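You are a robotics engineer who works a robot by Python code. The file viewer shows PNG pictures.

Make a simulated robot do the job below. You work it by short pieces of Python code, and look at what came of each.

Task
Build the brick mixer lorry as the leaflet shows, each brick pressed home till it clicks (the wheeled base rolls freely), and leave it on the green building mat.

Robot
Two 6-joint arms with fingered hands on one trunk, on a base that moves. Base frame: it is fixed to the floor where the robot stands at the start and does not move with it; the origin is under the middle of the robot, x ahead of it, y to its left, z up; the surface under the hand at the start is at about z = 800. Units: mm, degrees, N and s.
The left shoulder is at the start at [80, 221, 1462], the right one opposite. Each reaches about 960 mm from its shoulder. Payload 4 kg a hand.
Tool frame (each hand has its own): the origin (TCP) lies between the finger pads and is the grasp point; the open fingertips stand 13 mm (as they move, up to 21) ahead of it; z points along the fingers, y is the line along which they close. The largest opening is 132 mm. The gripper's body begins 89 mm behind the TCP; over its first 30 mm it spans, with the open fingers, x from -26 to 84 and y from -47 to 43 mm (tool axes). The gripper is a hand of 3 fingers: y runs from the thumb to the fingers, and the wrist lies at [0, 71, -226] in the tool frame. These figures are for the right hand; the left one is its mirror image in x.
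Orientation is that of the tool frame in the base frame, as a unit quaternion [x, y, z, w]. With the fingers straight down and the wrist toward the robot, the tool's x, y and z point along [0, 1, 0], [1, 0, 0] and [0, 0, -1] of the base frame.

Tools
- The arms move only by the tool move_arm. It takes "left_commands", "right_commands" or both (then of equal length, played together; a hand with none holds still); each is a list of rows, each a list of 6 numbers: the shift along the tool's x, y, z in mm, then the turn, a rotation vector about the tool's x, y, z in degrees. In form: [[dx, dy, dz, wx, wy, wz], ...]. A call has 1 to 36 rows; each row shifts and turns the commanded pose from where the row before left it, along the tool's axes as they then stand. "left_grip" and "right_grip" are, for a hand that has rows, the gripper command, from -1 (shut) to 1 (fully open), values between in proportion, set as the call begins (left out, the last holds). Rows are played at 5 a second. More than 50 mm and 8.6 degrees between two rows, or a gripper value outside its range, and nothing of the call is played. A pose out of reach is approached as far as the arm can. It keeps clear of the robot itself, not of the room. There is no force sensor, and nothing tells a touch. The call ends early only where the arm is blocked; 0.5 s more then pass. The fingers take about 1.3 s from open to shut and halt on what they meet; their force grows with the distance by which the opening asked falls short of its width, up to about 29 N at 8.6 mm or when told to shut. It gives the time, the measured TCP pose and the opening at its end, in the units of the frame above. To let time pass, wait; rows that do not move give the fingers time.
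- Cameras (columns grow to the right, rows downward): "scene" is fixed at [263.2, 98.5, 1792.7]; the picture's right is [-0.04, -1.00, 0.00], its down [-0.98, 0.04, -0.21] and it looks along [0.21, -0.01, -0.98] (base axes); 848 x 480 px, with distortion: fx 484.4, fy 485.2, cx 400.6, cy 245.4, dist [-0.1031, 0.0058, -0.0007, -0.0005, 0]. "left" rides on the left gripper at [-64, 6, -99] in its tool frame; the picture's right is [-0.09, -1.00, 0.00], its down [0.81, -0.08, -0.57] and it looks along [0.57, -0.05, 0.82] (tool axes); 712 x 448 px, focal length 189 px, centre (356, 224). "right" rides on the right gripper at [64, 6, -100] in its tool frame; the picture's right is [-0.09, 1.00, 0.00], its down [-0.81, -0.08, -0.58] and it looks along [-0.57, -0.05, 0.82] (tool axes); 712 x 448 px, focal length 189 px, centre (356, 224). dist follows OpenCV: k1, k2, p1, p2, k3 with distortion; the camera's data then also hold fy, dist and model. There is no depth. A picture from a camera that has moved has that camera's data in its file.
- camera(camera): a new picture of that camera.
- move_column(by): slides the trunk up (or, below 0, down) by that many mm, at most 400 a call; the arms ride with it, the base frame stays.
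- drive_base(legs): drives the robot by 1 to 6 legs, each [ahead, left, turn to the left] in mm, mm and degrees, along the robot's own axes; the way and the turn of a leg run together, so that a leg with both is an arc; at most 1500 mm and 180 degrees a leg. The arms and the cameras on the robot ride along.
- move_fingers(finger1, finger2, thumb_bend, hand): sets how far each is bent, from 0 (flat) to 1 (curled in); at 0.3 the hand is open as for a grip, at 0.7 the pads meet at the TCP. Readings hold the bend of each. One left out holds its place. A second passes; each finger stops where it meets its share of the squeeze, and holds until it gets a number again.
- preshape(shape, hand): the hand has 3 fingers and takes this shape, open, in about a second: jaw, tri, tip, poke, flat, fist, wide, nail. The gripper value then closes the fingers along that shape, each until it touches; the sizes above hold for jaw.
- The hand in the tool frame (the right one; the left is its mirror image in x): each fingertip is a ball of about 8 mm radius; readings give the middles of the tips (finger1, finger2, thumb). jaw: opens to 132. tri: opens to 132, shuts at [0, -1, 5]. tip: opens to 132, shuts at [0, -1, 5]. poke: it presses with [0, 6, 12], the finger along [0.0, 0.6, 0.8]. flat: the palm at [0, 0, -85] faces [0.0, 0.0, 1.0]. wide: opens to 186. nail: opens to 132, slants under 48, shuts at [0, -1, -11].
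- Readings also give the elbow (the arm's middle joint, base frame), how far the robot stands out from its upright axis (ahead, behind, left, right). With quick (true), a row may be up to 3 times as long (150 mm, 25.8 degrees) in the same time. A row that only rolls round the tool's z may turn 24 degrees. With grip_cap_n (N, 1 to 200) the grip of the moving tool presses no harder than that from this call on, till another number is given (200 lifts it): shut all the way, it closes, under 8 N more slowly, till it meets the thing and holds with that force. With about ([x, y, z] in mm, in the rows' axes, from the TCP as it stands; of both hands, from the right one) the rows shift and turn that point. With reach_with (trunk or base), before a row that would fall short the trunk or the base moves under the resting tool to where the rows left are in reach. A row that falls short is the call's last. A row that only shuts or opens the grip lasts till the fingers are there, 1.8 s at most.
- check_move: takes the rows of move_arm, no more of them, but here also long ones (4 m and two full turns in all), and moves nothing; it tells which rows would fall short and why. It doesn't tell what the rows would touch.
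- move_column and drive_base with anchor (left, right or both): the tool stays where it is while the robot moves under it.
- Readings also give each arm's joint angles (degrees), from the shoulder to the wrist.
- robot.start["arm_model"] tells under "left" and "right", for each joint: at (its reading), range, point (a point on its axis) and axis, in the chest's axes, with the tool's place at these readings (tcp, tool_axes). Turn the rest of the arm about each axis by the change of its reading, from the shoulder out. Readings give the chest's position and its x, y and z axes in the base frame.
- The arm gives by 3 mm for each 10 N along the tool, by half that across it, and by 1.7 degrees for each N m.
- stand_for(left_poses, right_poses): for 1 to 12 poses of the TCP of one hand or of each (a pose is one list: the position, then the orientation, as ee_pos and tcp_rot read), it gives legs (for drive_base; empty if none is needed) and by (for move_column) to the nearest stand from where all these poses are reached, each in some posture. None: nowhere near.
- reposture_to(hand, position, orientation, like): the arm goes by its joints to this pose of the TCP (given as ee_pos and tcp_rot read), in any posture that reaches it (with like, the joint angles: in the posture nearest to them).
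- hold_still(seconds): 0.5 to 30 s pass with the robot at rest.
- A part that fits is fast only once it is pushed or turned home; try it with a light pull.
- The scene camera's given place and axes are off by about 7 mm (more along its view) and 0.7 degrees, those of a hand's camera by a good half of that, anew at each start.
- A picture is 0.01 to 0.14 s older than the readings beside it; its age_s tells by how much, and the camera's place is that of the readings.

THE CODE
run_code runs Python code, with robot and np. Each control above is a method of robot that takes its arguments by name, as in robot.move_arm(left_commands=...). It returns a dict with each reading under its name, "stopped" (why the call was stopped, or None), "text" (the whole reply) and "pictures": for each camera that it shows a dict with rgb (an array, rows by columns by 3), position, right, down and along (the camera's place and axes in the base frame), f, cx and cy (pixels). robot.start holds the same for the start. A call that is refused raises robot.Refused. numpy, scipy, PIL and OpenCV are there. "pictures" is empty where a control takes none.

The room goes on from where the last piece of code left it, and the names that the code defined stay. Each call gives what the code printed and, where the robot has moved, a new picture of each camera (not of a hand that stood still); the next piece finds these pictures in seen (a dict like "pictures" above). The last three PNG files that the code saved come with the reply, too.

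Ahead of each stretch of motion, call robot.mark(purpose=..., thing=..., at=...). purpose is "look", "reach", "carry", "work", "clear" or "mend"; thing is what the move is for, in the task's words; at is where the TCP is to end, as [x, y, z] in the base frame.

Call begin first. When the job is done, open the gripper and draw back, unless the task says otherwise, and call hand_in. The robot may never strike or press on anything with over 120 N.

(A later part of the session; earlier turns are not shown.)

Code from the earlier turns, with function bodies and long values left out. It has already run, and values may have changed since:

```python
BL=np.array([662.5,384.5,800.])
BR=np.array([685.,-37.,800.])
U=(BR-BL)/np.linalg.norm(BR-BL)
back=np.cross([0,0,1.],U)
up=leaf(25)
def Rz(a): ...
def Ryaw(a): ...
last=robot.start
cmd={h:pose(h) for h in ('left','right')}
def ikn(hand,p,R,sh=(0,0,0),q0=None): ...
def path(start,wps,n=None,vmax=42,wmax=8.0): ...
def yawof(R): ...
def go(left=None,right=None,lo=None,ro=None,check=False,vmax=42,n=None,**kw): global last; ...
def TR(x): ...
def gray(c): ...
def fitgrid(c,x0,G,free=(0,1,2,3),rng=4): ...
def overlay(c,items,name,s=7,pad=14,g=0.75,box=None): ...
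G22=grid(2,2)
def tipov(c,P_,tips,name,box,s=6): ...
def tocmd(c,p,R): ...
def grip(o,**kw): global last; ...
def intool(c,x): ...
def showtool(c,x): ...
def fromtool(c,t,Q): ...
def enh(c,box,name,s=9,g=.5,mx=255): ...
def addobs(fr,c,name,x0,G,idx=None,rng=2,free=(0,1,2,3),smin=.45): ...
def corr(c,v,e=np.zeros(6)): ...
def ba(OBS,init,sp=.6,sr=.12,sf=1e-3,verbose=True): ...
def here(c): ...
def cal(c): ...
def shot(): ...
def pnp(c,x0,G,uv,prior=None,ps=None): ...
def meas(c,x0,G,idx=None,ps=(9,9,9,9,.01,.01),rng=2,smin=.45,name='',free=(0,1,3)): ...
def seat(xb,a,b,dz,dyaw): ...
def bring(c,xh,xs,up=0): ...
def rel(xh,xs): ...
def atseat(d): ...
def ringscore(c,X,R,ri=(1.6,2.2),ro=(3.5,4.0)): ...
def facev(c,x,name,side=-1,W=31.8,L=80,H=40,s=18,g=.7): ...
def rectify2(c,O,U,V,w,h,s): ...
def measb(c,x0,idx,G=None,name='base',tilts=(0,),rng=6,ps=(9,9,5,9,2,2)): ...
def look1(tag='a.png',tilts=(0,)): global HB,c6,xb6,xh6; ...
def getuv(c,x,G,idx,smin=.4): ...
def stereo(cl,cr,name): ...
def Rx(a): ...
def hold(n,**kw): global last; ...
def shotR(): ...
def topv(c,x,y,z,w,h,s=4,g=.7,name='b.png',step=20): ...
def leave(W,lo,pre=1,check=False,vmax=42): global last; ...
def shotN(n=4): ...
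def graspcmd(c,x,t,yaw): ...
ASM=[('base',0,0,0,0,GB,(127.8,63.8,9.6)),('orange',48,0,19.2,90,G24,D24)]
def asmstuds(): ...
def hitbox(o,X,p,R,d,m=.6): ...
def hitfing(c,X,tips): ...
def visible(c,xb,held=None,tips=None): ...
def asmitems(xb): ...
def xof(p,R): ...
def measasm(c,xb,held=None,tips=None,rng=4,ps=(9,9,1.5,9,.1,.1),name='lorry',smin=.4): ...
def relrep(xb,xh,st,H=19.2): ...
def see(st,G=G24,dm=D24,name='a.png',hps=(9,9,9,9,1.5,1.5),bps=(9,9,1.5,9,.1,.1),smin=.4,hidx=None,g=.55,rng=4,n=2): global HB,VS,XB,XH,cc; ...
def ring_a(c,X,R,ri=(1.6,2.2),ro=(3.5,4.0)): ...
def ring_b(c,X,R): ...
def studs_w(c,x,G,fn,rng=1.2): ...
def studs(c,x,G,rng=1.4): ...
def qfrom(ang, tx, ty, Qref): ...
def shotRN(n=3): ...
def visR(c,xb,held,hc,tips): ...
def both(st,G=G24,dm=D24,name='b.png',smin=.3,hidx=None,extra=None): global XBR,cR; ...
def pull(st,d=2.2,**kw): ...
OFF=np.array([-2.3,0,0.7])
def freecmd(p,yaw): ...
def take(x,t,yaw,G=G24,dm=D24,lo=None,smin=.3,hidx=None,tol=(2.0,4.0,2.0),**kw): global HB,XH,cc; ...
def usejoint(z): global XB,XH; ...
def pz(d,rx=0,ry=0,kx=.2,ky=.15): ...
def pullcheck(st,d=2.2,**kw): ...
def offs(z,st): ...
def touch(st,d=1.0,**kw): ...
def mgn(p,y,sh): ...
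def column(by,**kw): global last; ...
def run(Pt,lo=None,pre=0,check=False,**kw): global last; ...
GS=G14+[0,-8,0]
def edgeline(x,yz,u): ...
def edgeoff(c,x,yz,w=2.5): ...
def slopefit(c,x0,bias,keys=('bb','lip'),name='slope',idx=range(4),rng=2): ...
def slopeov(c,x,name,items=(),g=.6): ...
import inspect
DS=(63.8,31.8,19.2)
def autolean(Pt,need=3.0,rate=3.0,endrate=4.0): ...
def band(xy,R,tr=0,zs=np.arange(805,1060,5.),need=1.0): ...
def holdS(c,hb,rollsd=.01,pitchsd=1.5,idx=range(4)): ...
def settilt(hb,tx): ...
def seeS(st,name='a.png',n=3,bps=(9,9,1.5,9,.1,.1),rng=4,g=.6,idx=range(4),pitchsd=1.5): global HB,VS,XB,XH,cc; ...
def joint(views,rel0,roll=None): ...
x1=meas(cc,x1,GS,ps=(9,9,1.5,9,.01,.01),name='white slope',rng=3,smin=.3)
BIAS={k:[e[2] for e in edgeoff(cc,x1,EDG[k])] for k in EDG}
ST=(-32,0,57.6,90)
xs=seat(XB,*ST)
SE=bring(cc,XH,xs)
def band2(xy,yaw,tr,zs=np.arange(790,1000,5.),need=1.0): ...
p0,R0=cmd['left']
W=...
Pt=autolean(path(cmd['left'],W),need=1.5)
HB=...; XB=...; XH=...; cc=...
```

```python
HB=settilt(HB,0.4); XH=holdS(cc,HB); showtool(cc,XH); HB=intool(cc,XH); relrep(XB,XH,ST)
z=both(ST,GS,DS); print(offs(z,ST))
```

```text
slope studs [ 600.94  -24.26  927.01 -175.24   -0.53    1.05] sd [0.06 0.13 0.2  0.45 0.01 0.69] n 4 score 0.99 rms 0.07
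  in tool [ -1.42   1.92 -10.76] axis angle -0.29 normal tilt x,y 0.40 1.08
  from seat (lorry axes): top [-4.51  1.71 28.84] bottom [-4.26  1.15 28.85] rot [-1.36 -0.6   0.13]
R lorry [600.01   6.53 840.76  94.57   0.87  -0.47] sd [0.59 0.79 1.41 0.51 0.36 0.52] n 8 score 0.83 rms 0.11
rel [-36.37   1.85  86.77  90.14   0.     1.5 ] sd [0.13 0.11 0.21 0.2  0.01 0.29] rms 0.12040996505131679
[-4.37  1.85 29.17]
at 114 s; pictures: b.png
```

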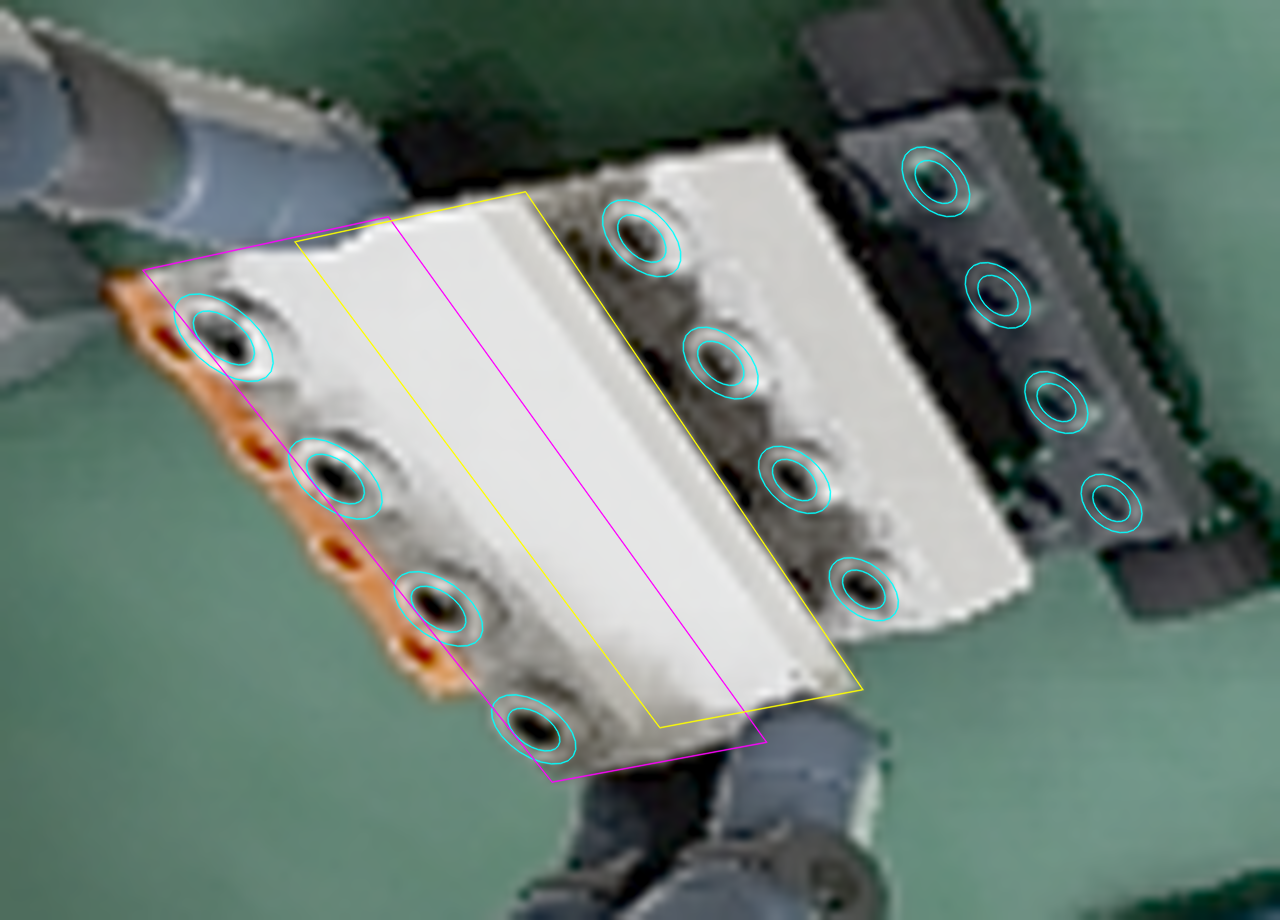

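```python
xh=XH.copy(); xh[5]=1.15
xs=seat(XB,*ST); SE=bring(cc,xh,xs); pb,Rb=TR(XB[:4]); A_=Rb[:,0]
go([(SE[0]-1.6*A_+[0,0,23],SE[1]),(SE[0]-1.4*A_+[0,0,6.5],SE[1])],vmax=8)
seeS(ST,g=.8)
z=both(ST,GS,DS); print(offs(z,ST))
```

```text
left t 115.6 pos [603.8 -20.5 894. ] yaw -174.8 err [-3.79  0.93 -0.15] [ 0.36 -0.24 -0.05] open 57.7 tips [[-12.0, 37.5, 5.6], [11.9, 38.0, 5.6], [0.5, -36.5, 3.3]] stopped None chest [5.6, -1.4, 1543.8]
frames differ 1.69 [0. 0. 0.]
slope studs [ 602.95  -19.22  905.5  -175.38   -0.22   -0.09] sd [0.05 0.13 0.21 0.46 0.01 0.69] n 4 score 0.98 rms 0.05
  in tool [ -1.29   1.97 -10.56] axis angle -0.43 normal tilt x,y 0.40 0.97
lorry [600.53  14.69 841.96  94.63   0.2    0.11] sd [0.06 0.04 0.14 0.05 0.09 0.1 ] n 14 score 0.76 rms 0.26
  from seat (lorry axes): top [-2.11  0.54  5.88] bottom [-1.98  0.49  5.88] rot [-0.11 -0.33 -0.01]
R lorry [600.64   6.15 840.39  94.4    0.41   0.9 ] sd [0.78 0.45 1.17 0.76 0.69 1.  ] n 8 score 0.73 rms 0.12
rel [-34.34   0.5   63.02  89.99   0.     0.09] sd [0.13 0.08 0.25 0.18 0.01 0.26] rms 0.16845918975400587
[-2.34  0.5   5.42]
at 116 s; pictures: scene, left, a.png, b.png
```

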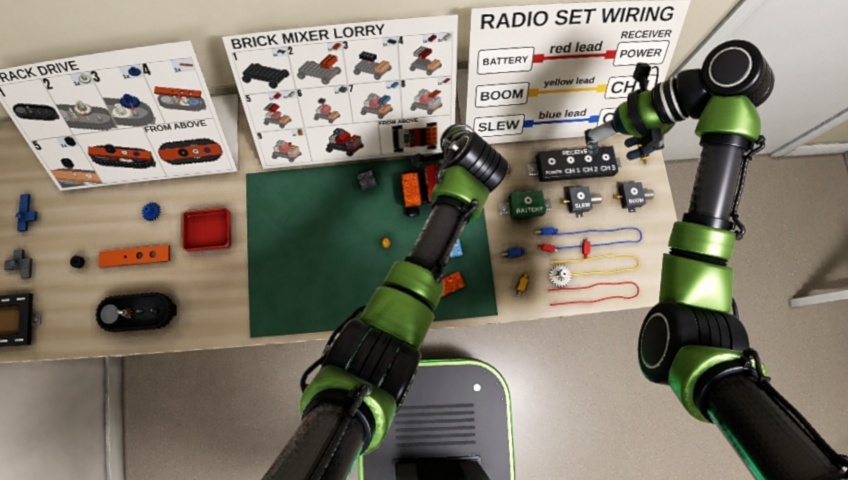

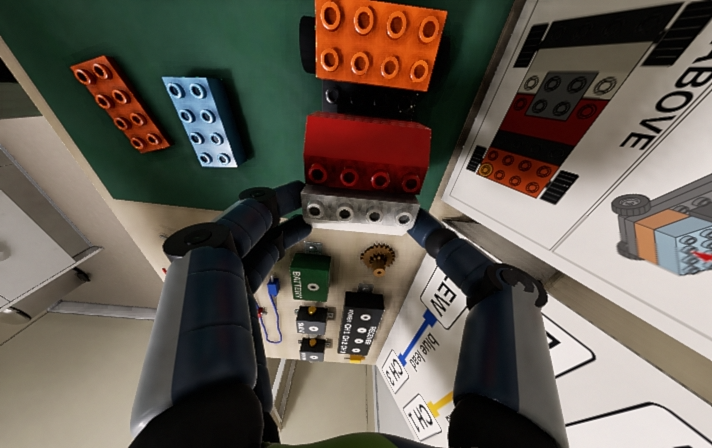

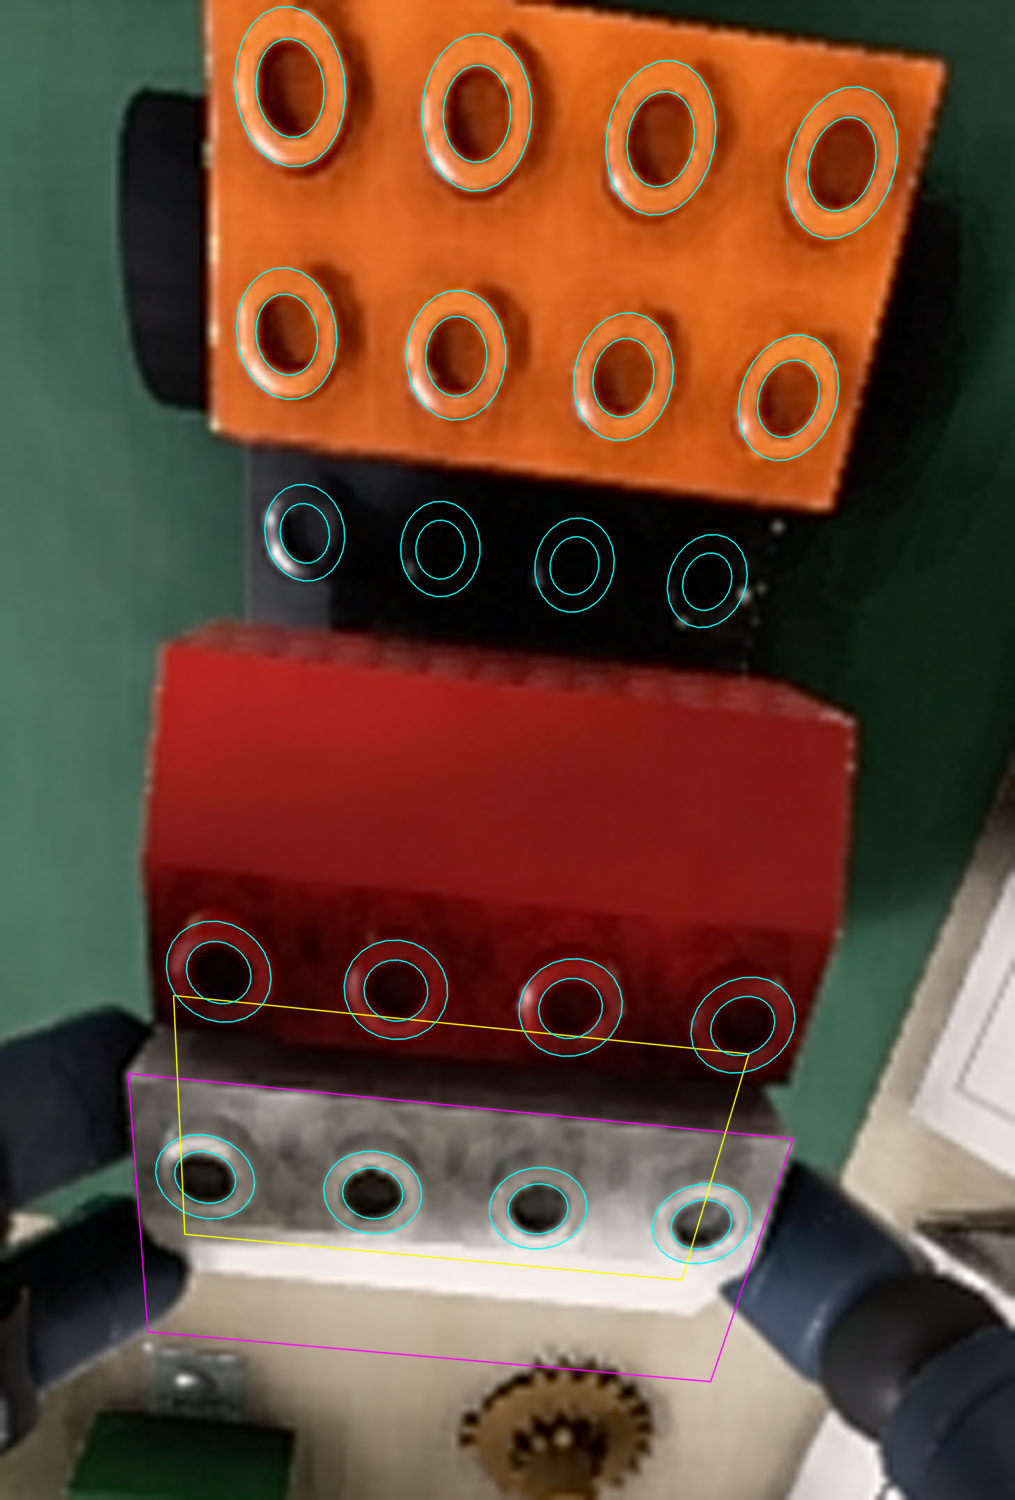

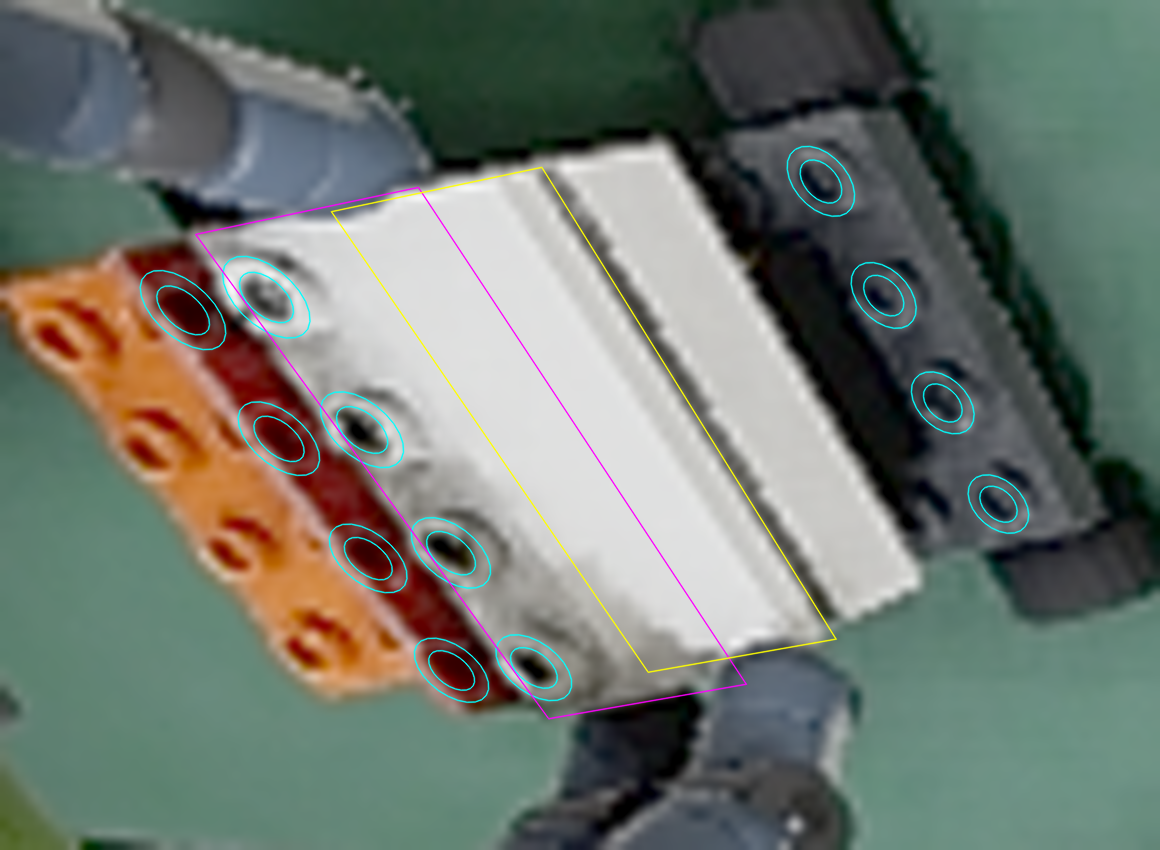

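```python
pb,Rb=TR(XB[:4])
SE=(cmd['left'][0]-Rb@np.array([-2.0,0.5,5.7]),cmd['left'][1])
go([(SE[0]+[0,0,5.3],SE[1])],n=2)
seeS(ST,g=.8)
xr=meas(cc,seat(XB,0,0,57.6,-90),GS,ps=(9,9,9,.3,.01,.2),name='red slope',smin=.3); print(Rb.T@(XH[:3]-xr[:3]))
```

```text
left t 116.4 pos [604.1 -18.6 892.2] yaw -175.1 err [-3.83  0.79 -1.55] [ 0.36 -0.25 -0.3 ] open 57.7 tips [[-12.0, 37.5, 5.6], [11.9, 38.0, 5.6], [0.5, -36.5, 3.3]] stopped None chest [5.6, -1.3, 1543.8]
frames differ 3.92 [ 0.  -0.1  0.1]
slope studs [ 602.43  -17.68  904.54 -175.43   -0.22   -0.37] sd [0.05 0.13 0.21 0.46 0.01 0.69] n 4 score 0.98 rms 0.05
  in tool [ -1.32   1.98 -10.62] axis angle -0.54 normal tilt x,y 0.40 0.80
lorry [599.04  14.37 841.93  94.71   0.31   0.07] sd [0.07 0.04 0.12 0.05 0.09 0.09] n 14 score 0.77 rms 0.25
  from seat (lorry axes): top [-0.3  -0.4   4.98] bottom [-0.17 -0.38  4.98] rot [ 0.06 -0.3  -0.14]
red slope [599.36  14.41 899.36   4.83   0.     0.  ] sd [0.05 0.09 0.2  0.14 0.01 0.19] n 4 score 0.97 rms 0.06
[-32.23  -0.47   5.18]
at 116 s; pictures: scene, a.png
```

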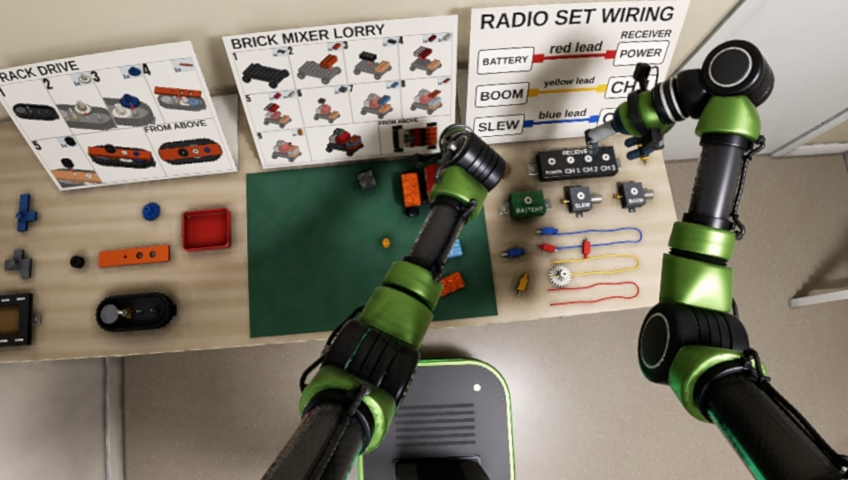

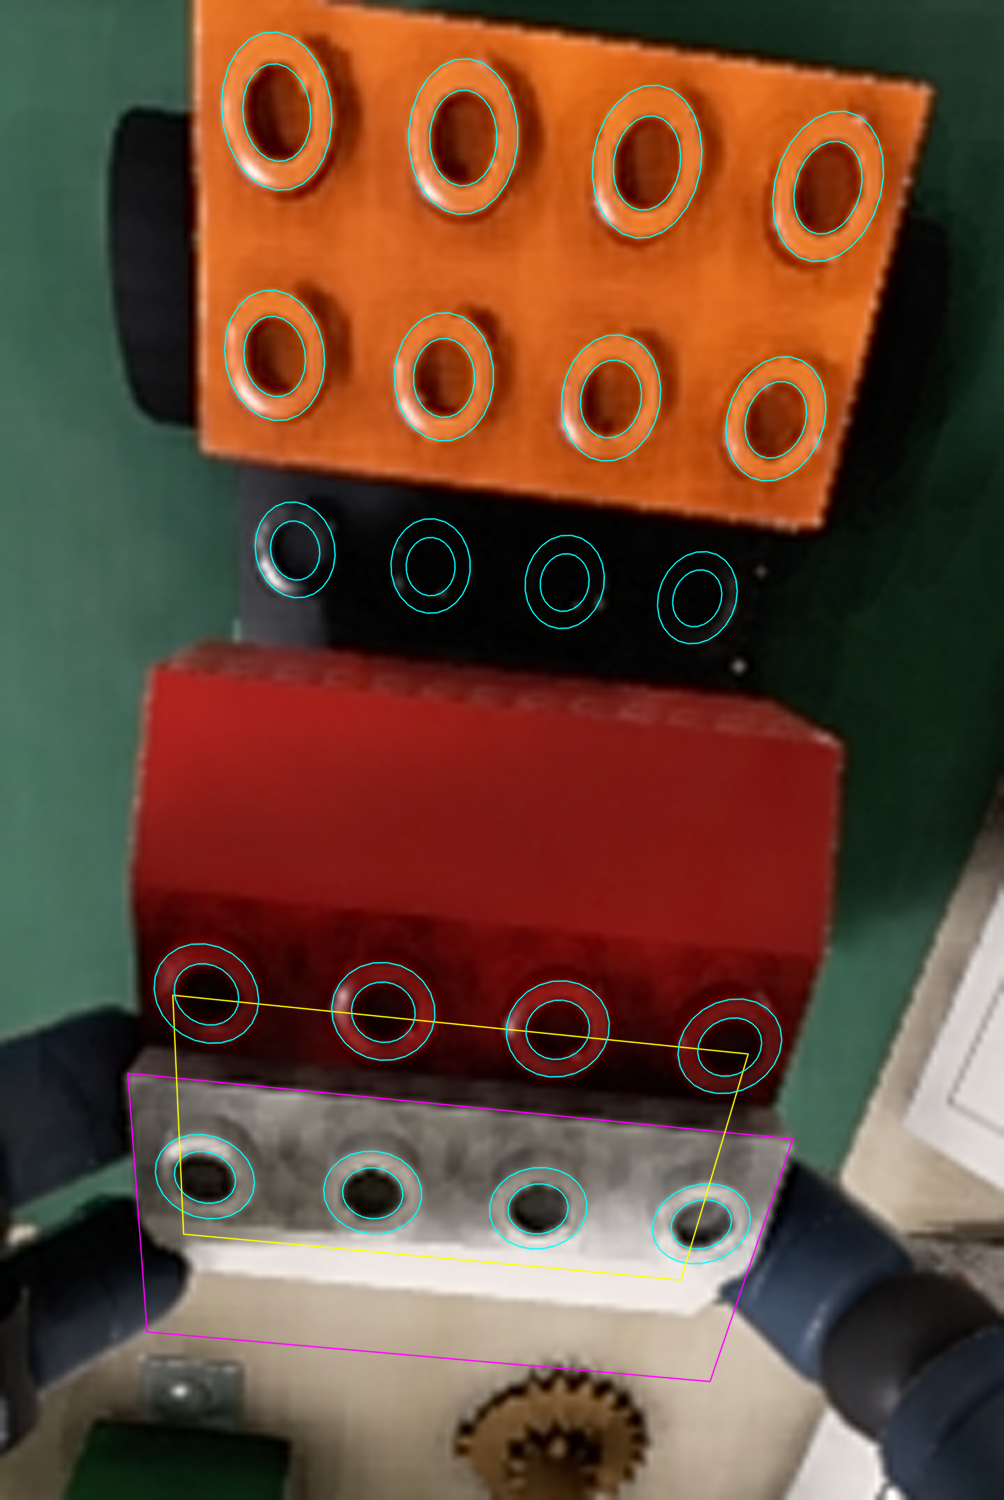

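```python
SE=(cmd['left'][0]-Rb@np.array([-0.1,-0.3,5.1]),cmd['left'][1])
go([(SE[0]+[0,0,4.4],SE[1]),(SE[0]+[0,0,1.0],SE[1])],vmax=1.7)
seeS(ST,g=.8,bps=(9,9,1.5,9,.2,.2),pitchsd=3)
xr=meas(cc,seat(XB,0,0,57.6,-90),GS,ps=(9,9,9,.3,.01,.2),name='red slope',smin=.3); print(Rb.T@(XH[:3]-xr[:3]))
```

```text
left t 117.4 pos [602.4 -19.3 890.6] yaw -175.1 err [-5.22  0.02  0.95] [ 0.36 -0.25 -0.3 ] open 57.7 tips [[-12.0, 37.5, 5.6], [11.9, 38.0, 5.6], [0.5, -36.5, 3.3]] stopped None chest [5.2, -1.3, 1543.9]
frames differ 5.28 [0. 0. 0.]
slope studs [ 603.16  -17.47  902.56 -174.91   -0.24    0.46] sd [0.05 0.13 0.2  0.49 0.01 0.75] n 4 score 0.98 rms 0.05
  in tool [ -1.38   1.93 -10.75] axis angle -0.04 normal tilt x,y 0.40 1.53
lorry [600.26  14.94 842.07  94.67   0.31   0.05] sd [0.07 0.04 0.13 0.05 0.09 0.1 ] n 14 score 0.79 rms 0.26
  from seat (lorry axes): top [-0.59  0.07  2.86] bottom [-0.47 -0.24  2.86] rot [-0.76 -0.29  0.42]
red slope [600.58  14.92 899.45   4.76   0.     0.03] sd [0.05 0.08 0.19 0.14 0.01 0.19] n 4 score 0.98 rms 0.02
[-32.49   0.04   3.11]
at 117 s; pictures: scene, a.png
```

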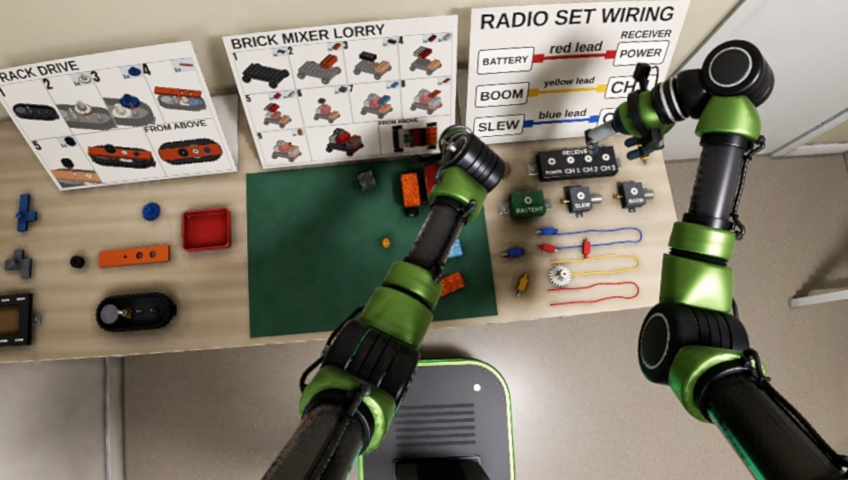

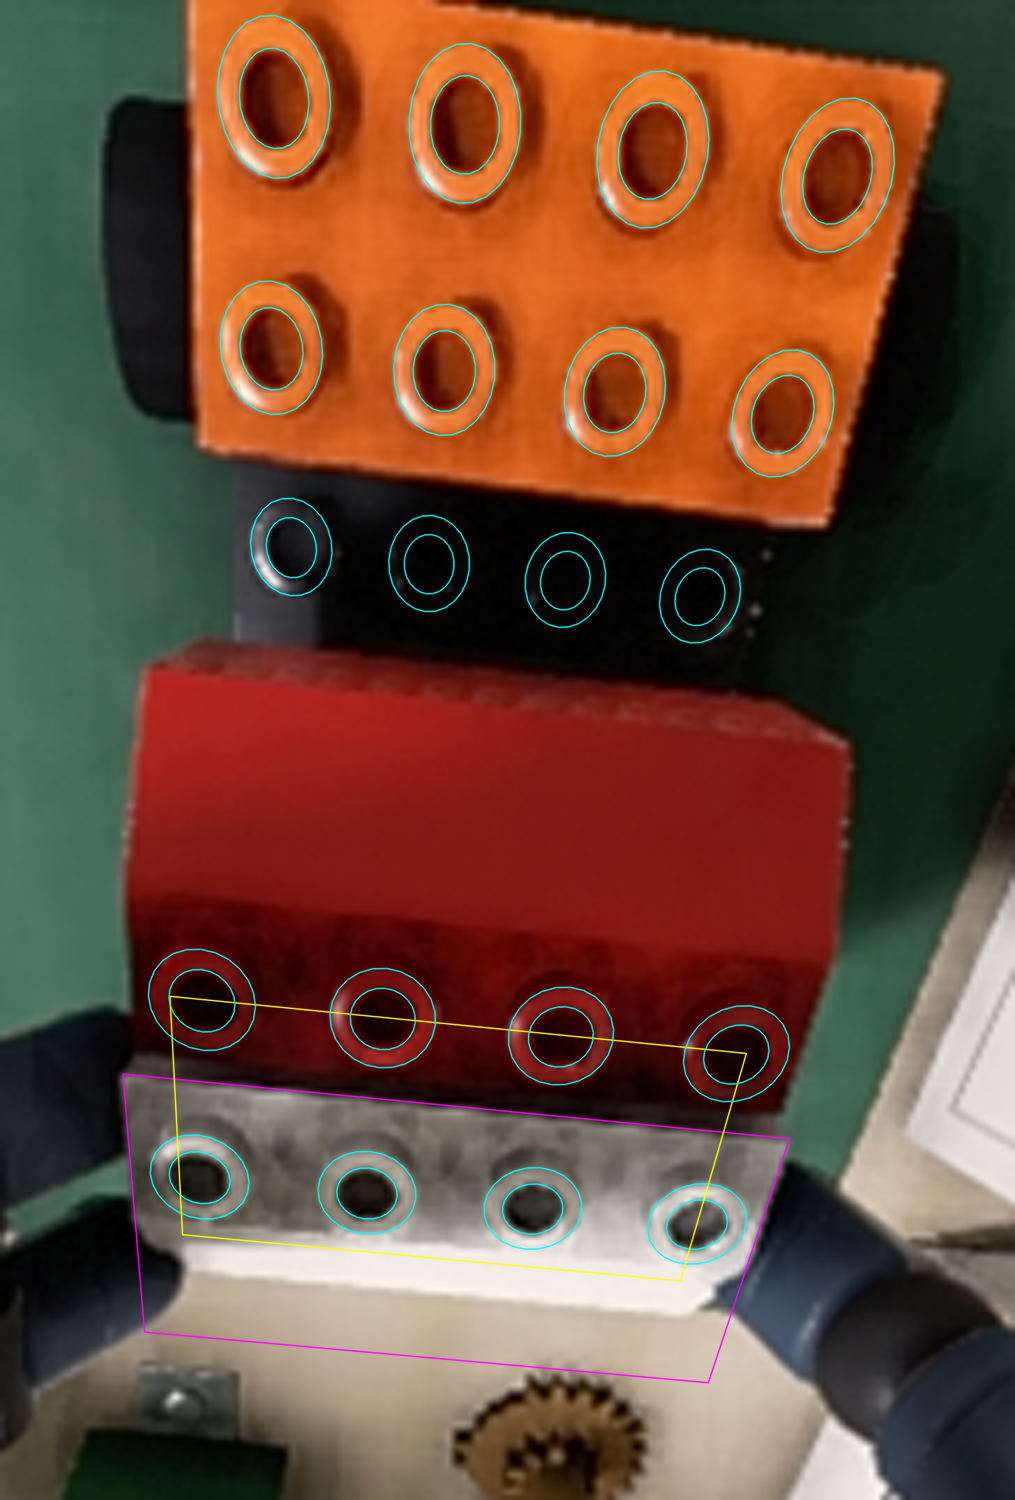

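```python
robot.mark(purpose='work',thing='white slope brick',at=[603,-18,887])
go([pz(-15,ry=1.0,rx=-0.4)],vmax=4)
seeS(ST,g=.8,bps=(9,9,1.5,9,.5,.5),pitchsd=3)
xr=meas(cc,seat(XB,0,0,57.6,-90),GS,ps=(9,9,9,.3,.01,.2),name='red slope',smin=.3); print(Rb.T@(XH[:3]-xr[:3]))
z=both(ST,GS,DS); print(offs(z,ST))
```

```text
left t 118.6 pos [605.  -19.1 885.7] yaw -175.1 err [ 0.38 -2.03 12.05] [ 0.07 -0.47 -0.38] open 58.3 tips [[-12.2, 38.2, 4.7], [12.7, 39.2, 5.3], [0.5, -34.7, 1.1]] stopped None chest [1.0, -0.2, 1542.8]
frames differ 8.88 [0. 0. 0.]
slope studs [ 602.52  -17.48  898.47 -175.25    0.45   -0.56] sd [0.05 0.13 0.19 0.48 0.01 0.71] n 4 score 0.97 rms 0.02
  in tool [ -1.54   3.23 -12.78] axis angle -0.22 normal tilt x,y 0.40 1.29
lorry [599.52  14.48 841.15  94.63   0.54  -0.01] sd [0.06 0.05 0.14 0.05 0.09 0.12] n 13 score 0.75 rms 0.17
  from seat (lorry axes): top [-0.09  0.12 -0.27] bottom [-0.28  0.13 -0.27] rot [0.02 0.46 0.12]
red slope [600.03  14.45 898.64   4.78   0.    -0.01] sd [0.05 0.09 0.17 0.14 0.01 0.19] n 4 score 0.98 rms 0.05
[-32.03   0.09  -0.16]
R lorry [601.01   7.7  838.69  93.87  -0.15   0.33] sd [0.81 0.52 1.12 0.79 0.71 0.82] n 8 score 0.76 rms 0.15
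rel [-32.16   0.13  57.22  90.02  -0.     0.02] sd [0.12 0.07 0.2  0.19 0.01 0.26] rms 0.14687686414136567
[-0.16  0.13 -0.38]
at 119 s; pictures: scene, left, a.png, b.png
```

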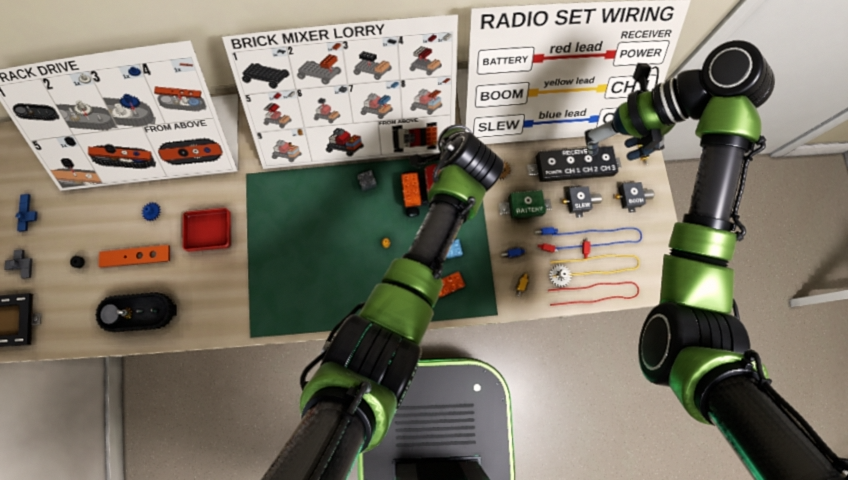

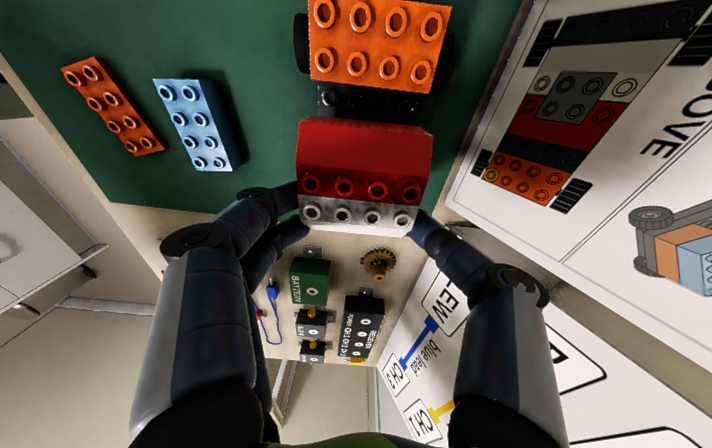

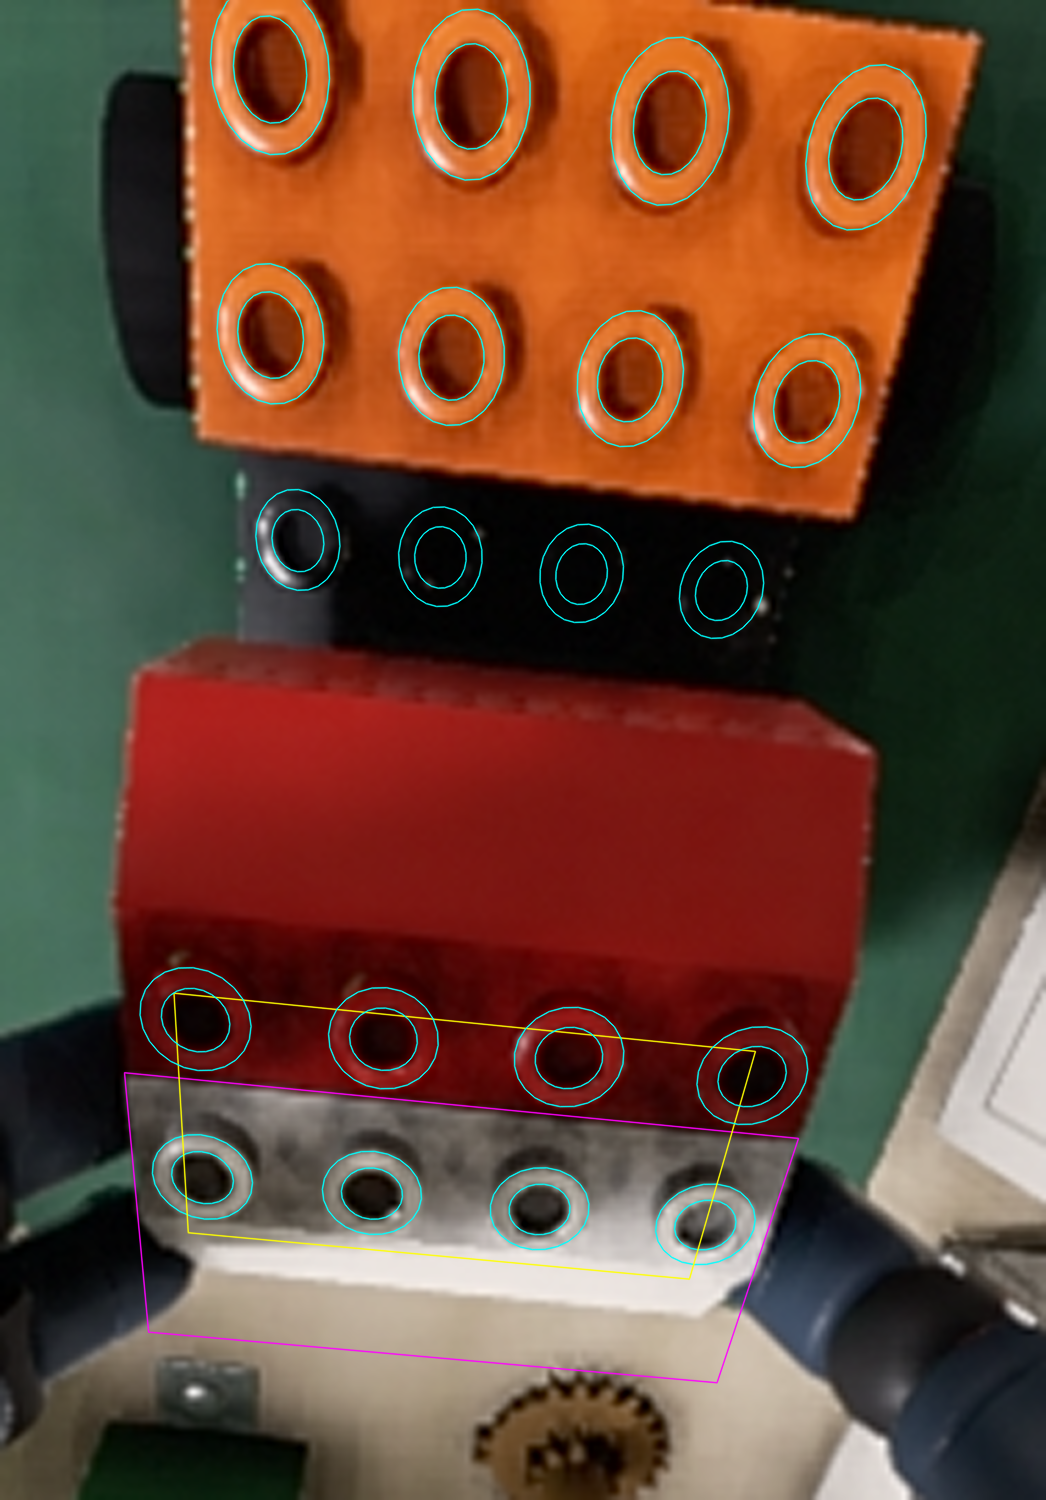

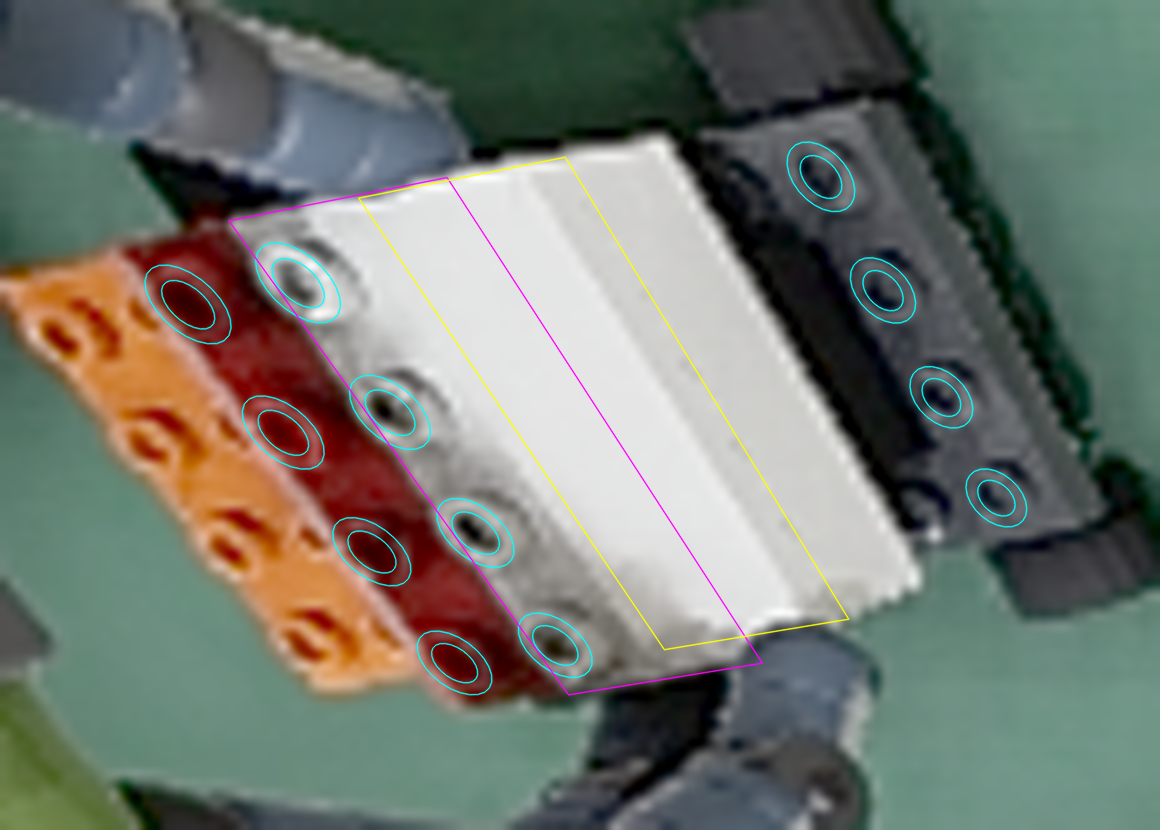

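```python
go([(SE[0]+[0,0,2.0],SE[1])],vmax=5)
seeS(ST,g=.8,bps=(9,9,4,9,1,1),pitchsd=3)
xr=meas(cc,seat(XB,0,0,57.6,-90),GS,ps=(9,9,9,.3,.01,1),name='red slope',smin=.3); print(Rb.T@(XH[:3]-xr[:3]))
```

```text
left t 120.0 pos [603.6 -18.3 889.8] yaw -175.1 err [-4.02  1.02 -0.85] [ 0.11 -0.18 -0.3 ] open 58.7 tips [[-12.2, 38.2, 4.7], [12.7, 39.2, 5.3], [0.5, -34.7, 1.1]] stopped None chest [4.5, -1.0, 1543.5]
frames differ 5.63 [0. 0. 0.]
slope studs [ 601.17  -17.91  901.1  -175.64    0.12    0.42] sd [0.05 0.13 0.2  0.49 0.01 0.75] n 4 score 0.98 rms 0.07
  in tool [ -1.76   3.12 -11.37] axis angle -0.59 normal tilt x,y 0.40 1.63
lorry [599.17  13.57 843.49  94.51  -0.23   0.61] sd [0.07 0.05 0.15 0.05 0.09 0.13] n 14 score 0.73 rms 0.31
  from seat (lorry axes): top [-0.14  0.24 -0.33] bottom [ 0.06  0.17 -0.33] rot [-0.19 -0.49 -0.16]
red slope [598.86  14.22 901.3    4.6   -0.    -0.62] sd [0.07 0.09 0.19 0.22 0.01 0.49] n 4 score 0.98 rms 0.11
[-32.21   0.29  -0.19]
at 120 s; pictures: scene, left, a.png
```

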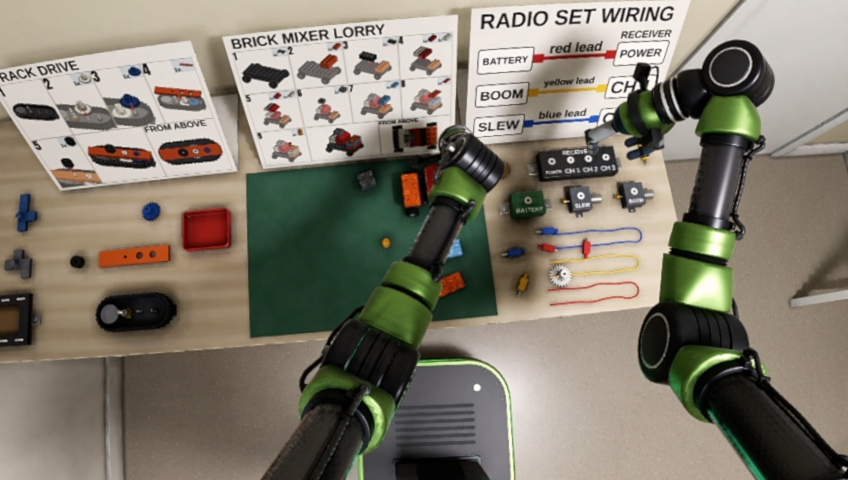

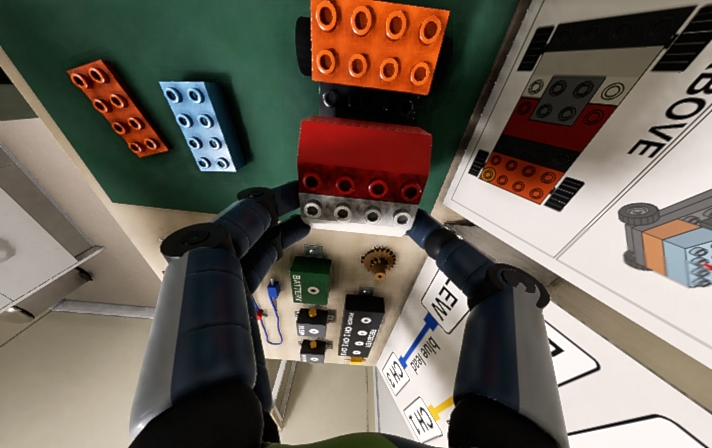

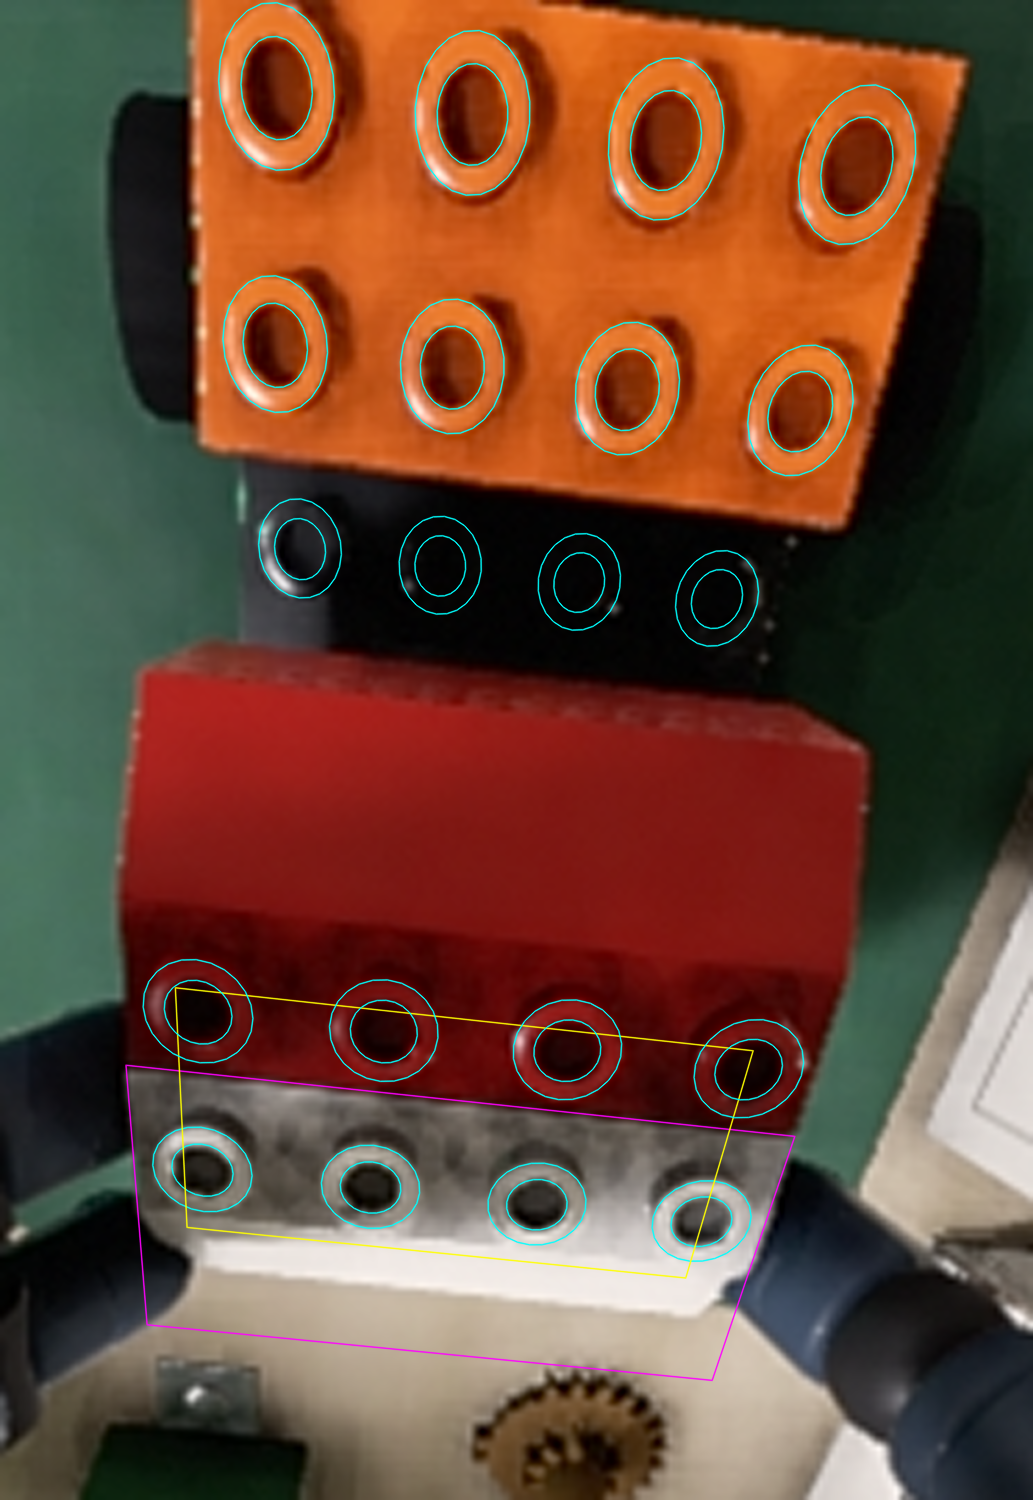

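```python
ASM.append(('whiteslope',-32,0,57.6,90,GS,DS))
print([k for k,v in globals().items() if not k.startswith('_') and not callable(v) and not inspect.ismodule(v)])
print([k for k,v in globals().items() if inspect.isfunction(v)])
```

```text
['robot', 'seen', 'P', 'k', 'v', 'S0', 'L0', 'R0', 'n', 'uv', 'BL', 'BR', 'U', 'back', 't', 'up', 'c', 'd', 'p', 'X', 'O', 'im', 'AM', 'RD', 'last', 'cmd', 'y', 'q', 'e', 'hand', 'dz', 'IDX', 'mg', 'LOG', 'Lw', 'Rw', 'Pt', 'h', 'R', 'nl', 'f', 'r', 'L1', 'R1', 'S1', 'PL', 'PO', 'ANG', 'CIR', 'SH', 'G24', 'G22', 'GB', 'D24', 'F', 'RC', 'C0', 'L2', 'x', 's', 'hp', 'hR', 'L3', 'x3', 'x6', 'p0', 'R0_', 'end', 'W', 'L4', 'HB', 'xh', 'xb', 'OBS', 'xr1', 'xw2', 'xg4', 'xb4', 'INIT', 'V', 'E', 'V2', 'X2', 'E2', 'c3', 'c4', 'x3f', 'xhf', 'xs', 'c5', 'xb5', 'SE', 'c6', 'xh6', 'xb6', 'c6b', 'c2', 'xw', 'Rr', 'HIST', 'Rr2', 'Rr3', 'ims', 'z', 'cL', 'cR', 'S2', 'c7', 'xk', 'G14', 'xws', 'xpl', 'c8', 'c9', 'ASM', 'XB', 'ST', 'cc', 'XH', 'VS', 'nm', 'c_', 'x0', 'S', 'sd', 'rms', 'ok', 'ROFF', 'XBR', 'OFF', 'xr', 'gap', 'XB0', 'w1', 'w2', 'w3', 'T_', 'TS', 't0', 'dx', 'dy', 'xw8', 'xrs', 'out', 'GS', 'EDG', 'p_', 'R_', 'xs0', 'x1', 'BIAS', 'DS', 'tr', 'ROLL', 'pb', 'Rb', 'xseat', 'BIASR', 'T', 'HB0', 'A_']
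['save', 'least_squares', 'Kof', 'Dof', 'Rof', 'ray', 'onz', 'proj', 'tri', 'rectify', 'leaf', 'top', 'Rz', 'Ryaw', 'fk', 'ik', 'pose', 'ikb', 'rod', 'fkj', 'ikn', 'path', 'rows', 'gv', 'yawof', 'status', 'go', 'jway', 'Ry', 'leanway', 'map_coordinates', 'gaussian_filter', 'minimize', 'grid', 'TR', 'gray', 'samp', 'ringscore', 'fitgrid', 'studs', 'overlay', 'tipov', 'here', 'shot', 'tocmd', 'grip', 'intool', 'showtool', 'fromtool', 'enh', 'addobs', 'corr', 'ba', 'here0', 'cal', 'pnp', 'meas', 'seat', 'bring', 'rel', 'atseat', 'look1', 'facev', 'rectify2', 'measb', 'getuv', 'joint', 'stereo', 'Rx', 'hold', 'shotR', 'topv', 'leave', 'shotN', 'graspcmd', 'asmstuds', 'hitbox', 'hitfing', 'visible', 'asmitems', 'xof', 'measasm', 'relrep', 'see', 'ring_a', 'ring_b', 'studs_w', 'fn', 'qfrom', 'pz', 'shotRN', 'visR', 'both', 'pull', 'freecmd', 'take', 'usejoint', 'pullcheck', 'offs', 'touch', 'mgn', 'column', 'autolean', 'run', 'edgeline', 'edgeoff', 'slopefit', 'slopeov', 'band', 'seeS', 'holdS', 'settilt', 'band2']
at 120 s; pictures: none, as the robot has not moved
```

```python
print(BL,BR,U,back,up)
XB=np.array([599.8,14.3,841.4,94.65,0,0])
p0,R0=cmd['left']
W=[(SE[0]+[0,0,22],SE[1]),(np.array([612,40,925.]),Ryaw(-171)),(np.array([626,128,895.]),Ryaw(-164)),freecmd([630,153,858],-162)]
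for p,R in path((SE[0]+[0,0,-1],SE[1]),W): print(p.round(0))
```

```text
[662.5 384.5 800. ] [685. -37. 800.] [ 0.05 -1.    0.  ] [ 1.    0.05 -0.  ] [0.42 0.02 0.91]
[608. -19. 909.]
[610.  10. 922.]
[614.  54. 924.]
[619.  94. 913.]
[626. 127. 896.]
[630. 146. 873.]
[632. 153. 857.]
at 120 s; pictures: none, as the robot has not moved
```

```python
robot.mark(purpose='clear',thing='white slope brick',at=[604,-18,910])
go([(SE[0]+[0,0,-1.0],SE[1])],n=1)
grip(80)
robot.mark(purpose='reach',thing='grey 2x2 brick',at=[631,153,824])
go(W)
cc=shotN(3); D22=(31.8,31.8,19.2)
x1=meas(cc,[630.7,153.5,828.2,-161.8],G22,ps=(9,9,.8,9,.01,.01),name='grey',rng=5,smin=.3); showtool(cc,x1)
XB,VS=measasm(cc,XB,None,last['left_fingertips'])
overlay(cc,[(x1,G22,D22),(XB,VS,None)],'a.png',s=12,pad=20,g=.6)
```

```text
left t 120.6 pos [603.8 -17.3 887.1] yaw -175.1 err [-3.82  2.02 -0.55] [ 0.11 -0.18 -0.3 ] open 58.3 tips [[-12.2, 38.2, 4.7], [12.7, 39.2, 5.3], [0.5, -34.7, 1.1]] stopped None chest [4.7, -1.1, 1543.6]
left t 121.8 pos [603.7 -17.4 887.2] yaw -175.1 err [-3.92  1.92 -0.45] [ 0.19 -0.09 -0.3 ] open 79.4 tips [[-11.8, 48.1, 5.0], [12.7, 47.6, 5.2], [0.3, -48.7, 4.5]] stopped None chest [4.5, -1.1, 1543.6]
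left t 123.7 pos [629.6 153.5 857. ] yaw -162.4 err [-2.7  0.5 -0.3] [-0.11 -0.35 -0.43] open 79.5 tips [[-11.8, 48.1, 5.0], [12.7, 47.6, 5.2], [0.3, -48.7, 4.5]] stopped None chest [3.9, 0.1, 1543.2]
frames differ 2.64 [0. 0. 0.]
grey [ 629.86  154.61  827.88 -161.93   -0.     -0.  ] sd [0.13 0.24 0.51 0.3  0.01 0.01] n 4 score 0.97 rms 0.03
  in tool [-0.45 -0.43 28.89] axis angle 0.57 normal tilt x,y 0.23 -0.13
lorry [598.94  15.28 840.9   94.63  -0.02   0.04] sd [0.12 0.37 0.17 0.12 0.1  0.1 ] n 7 score 0.67 rms 0.05
at 124 s; pictures: scene, left, a.png
```

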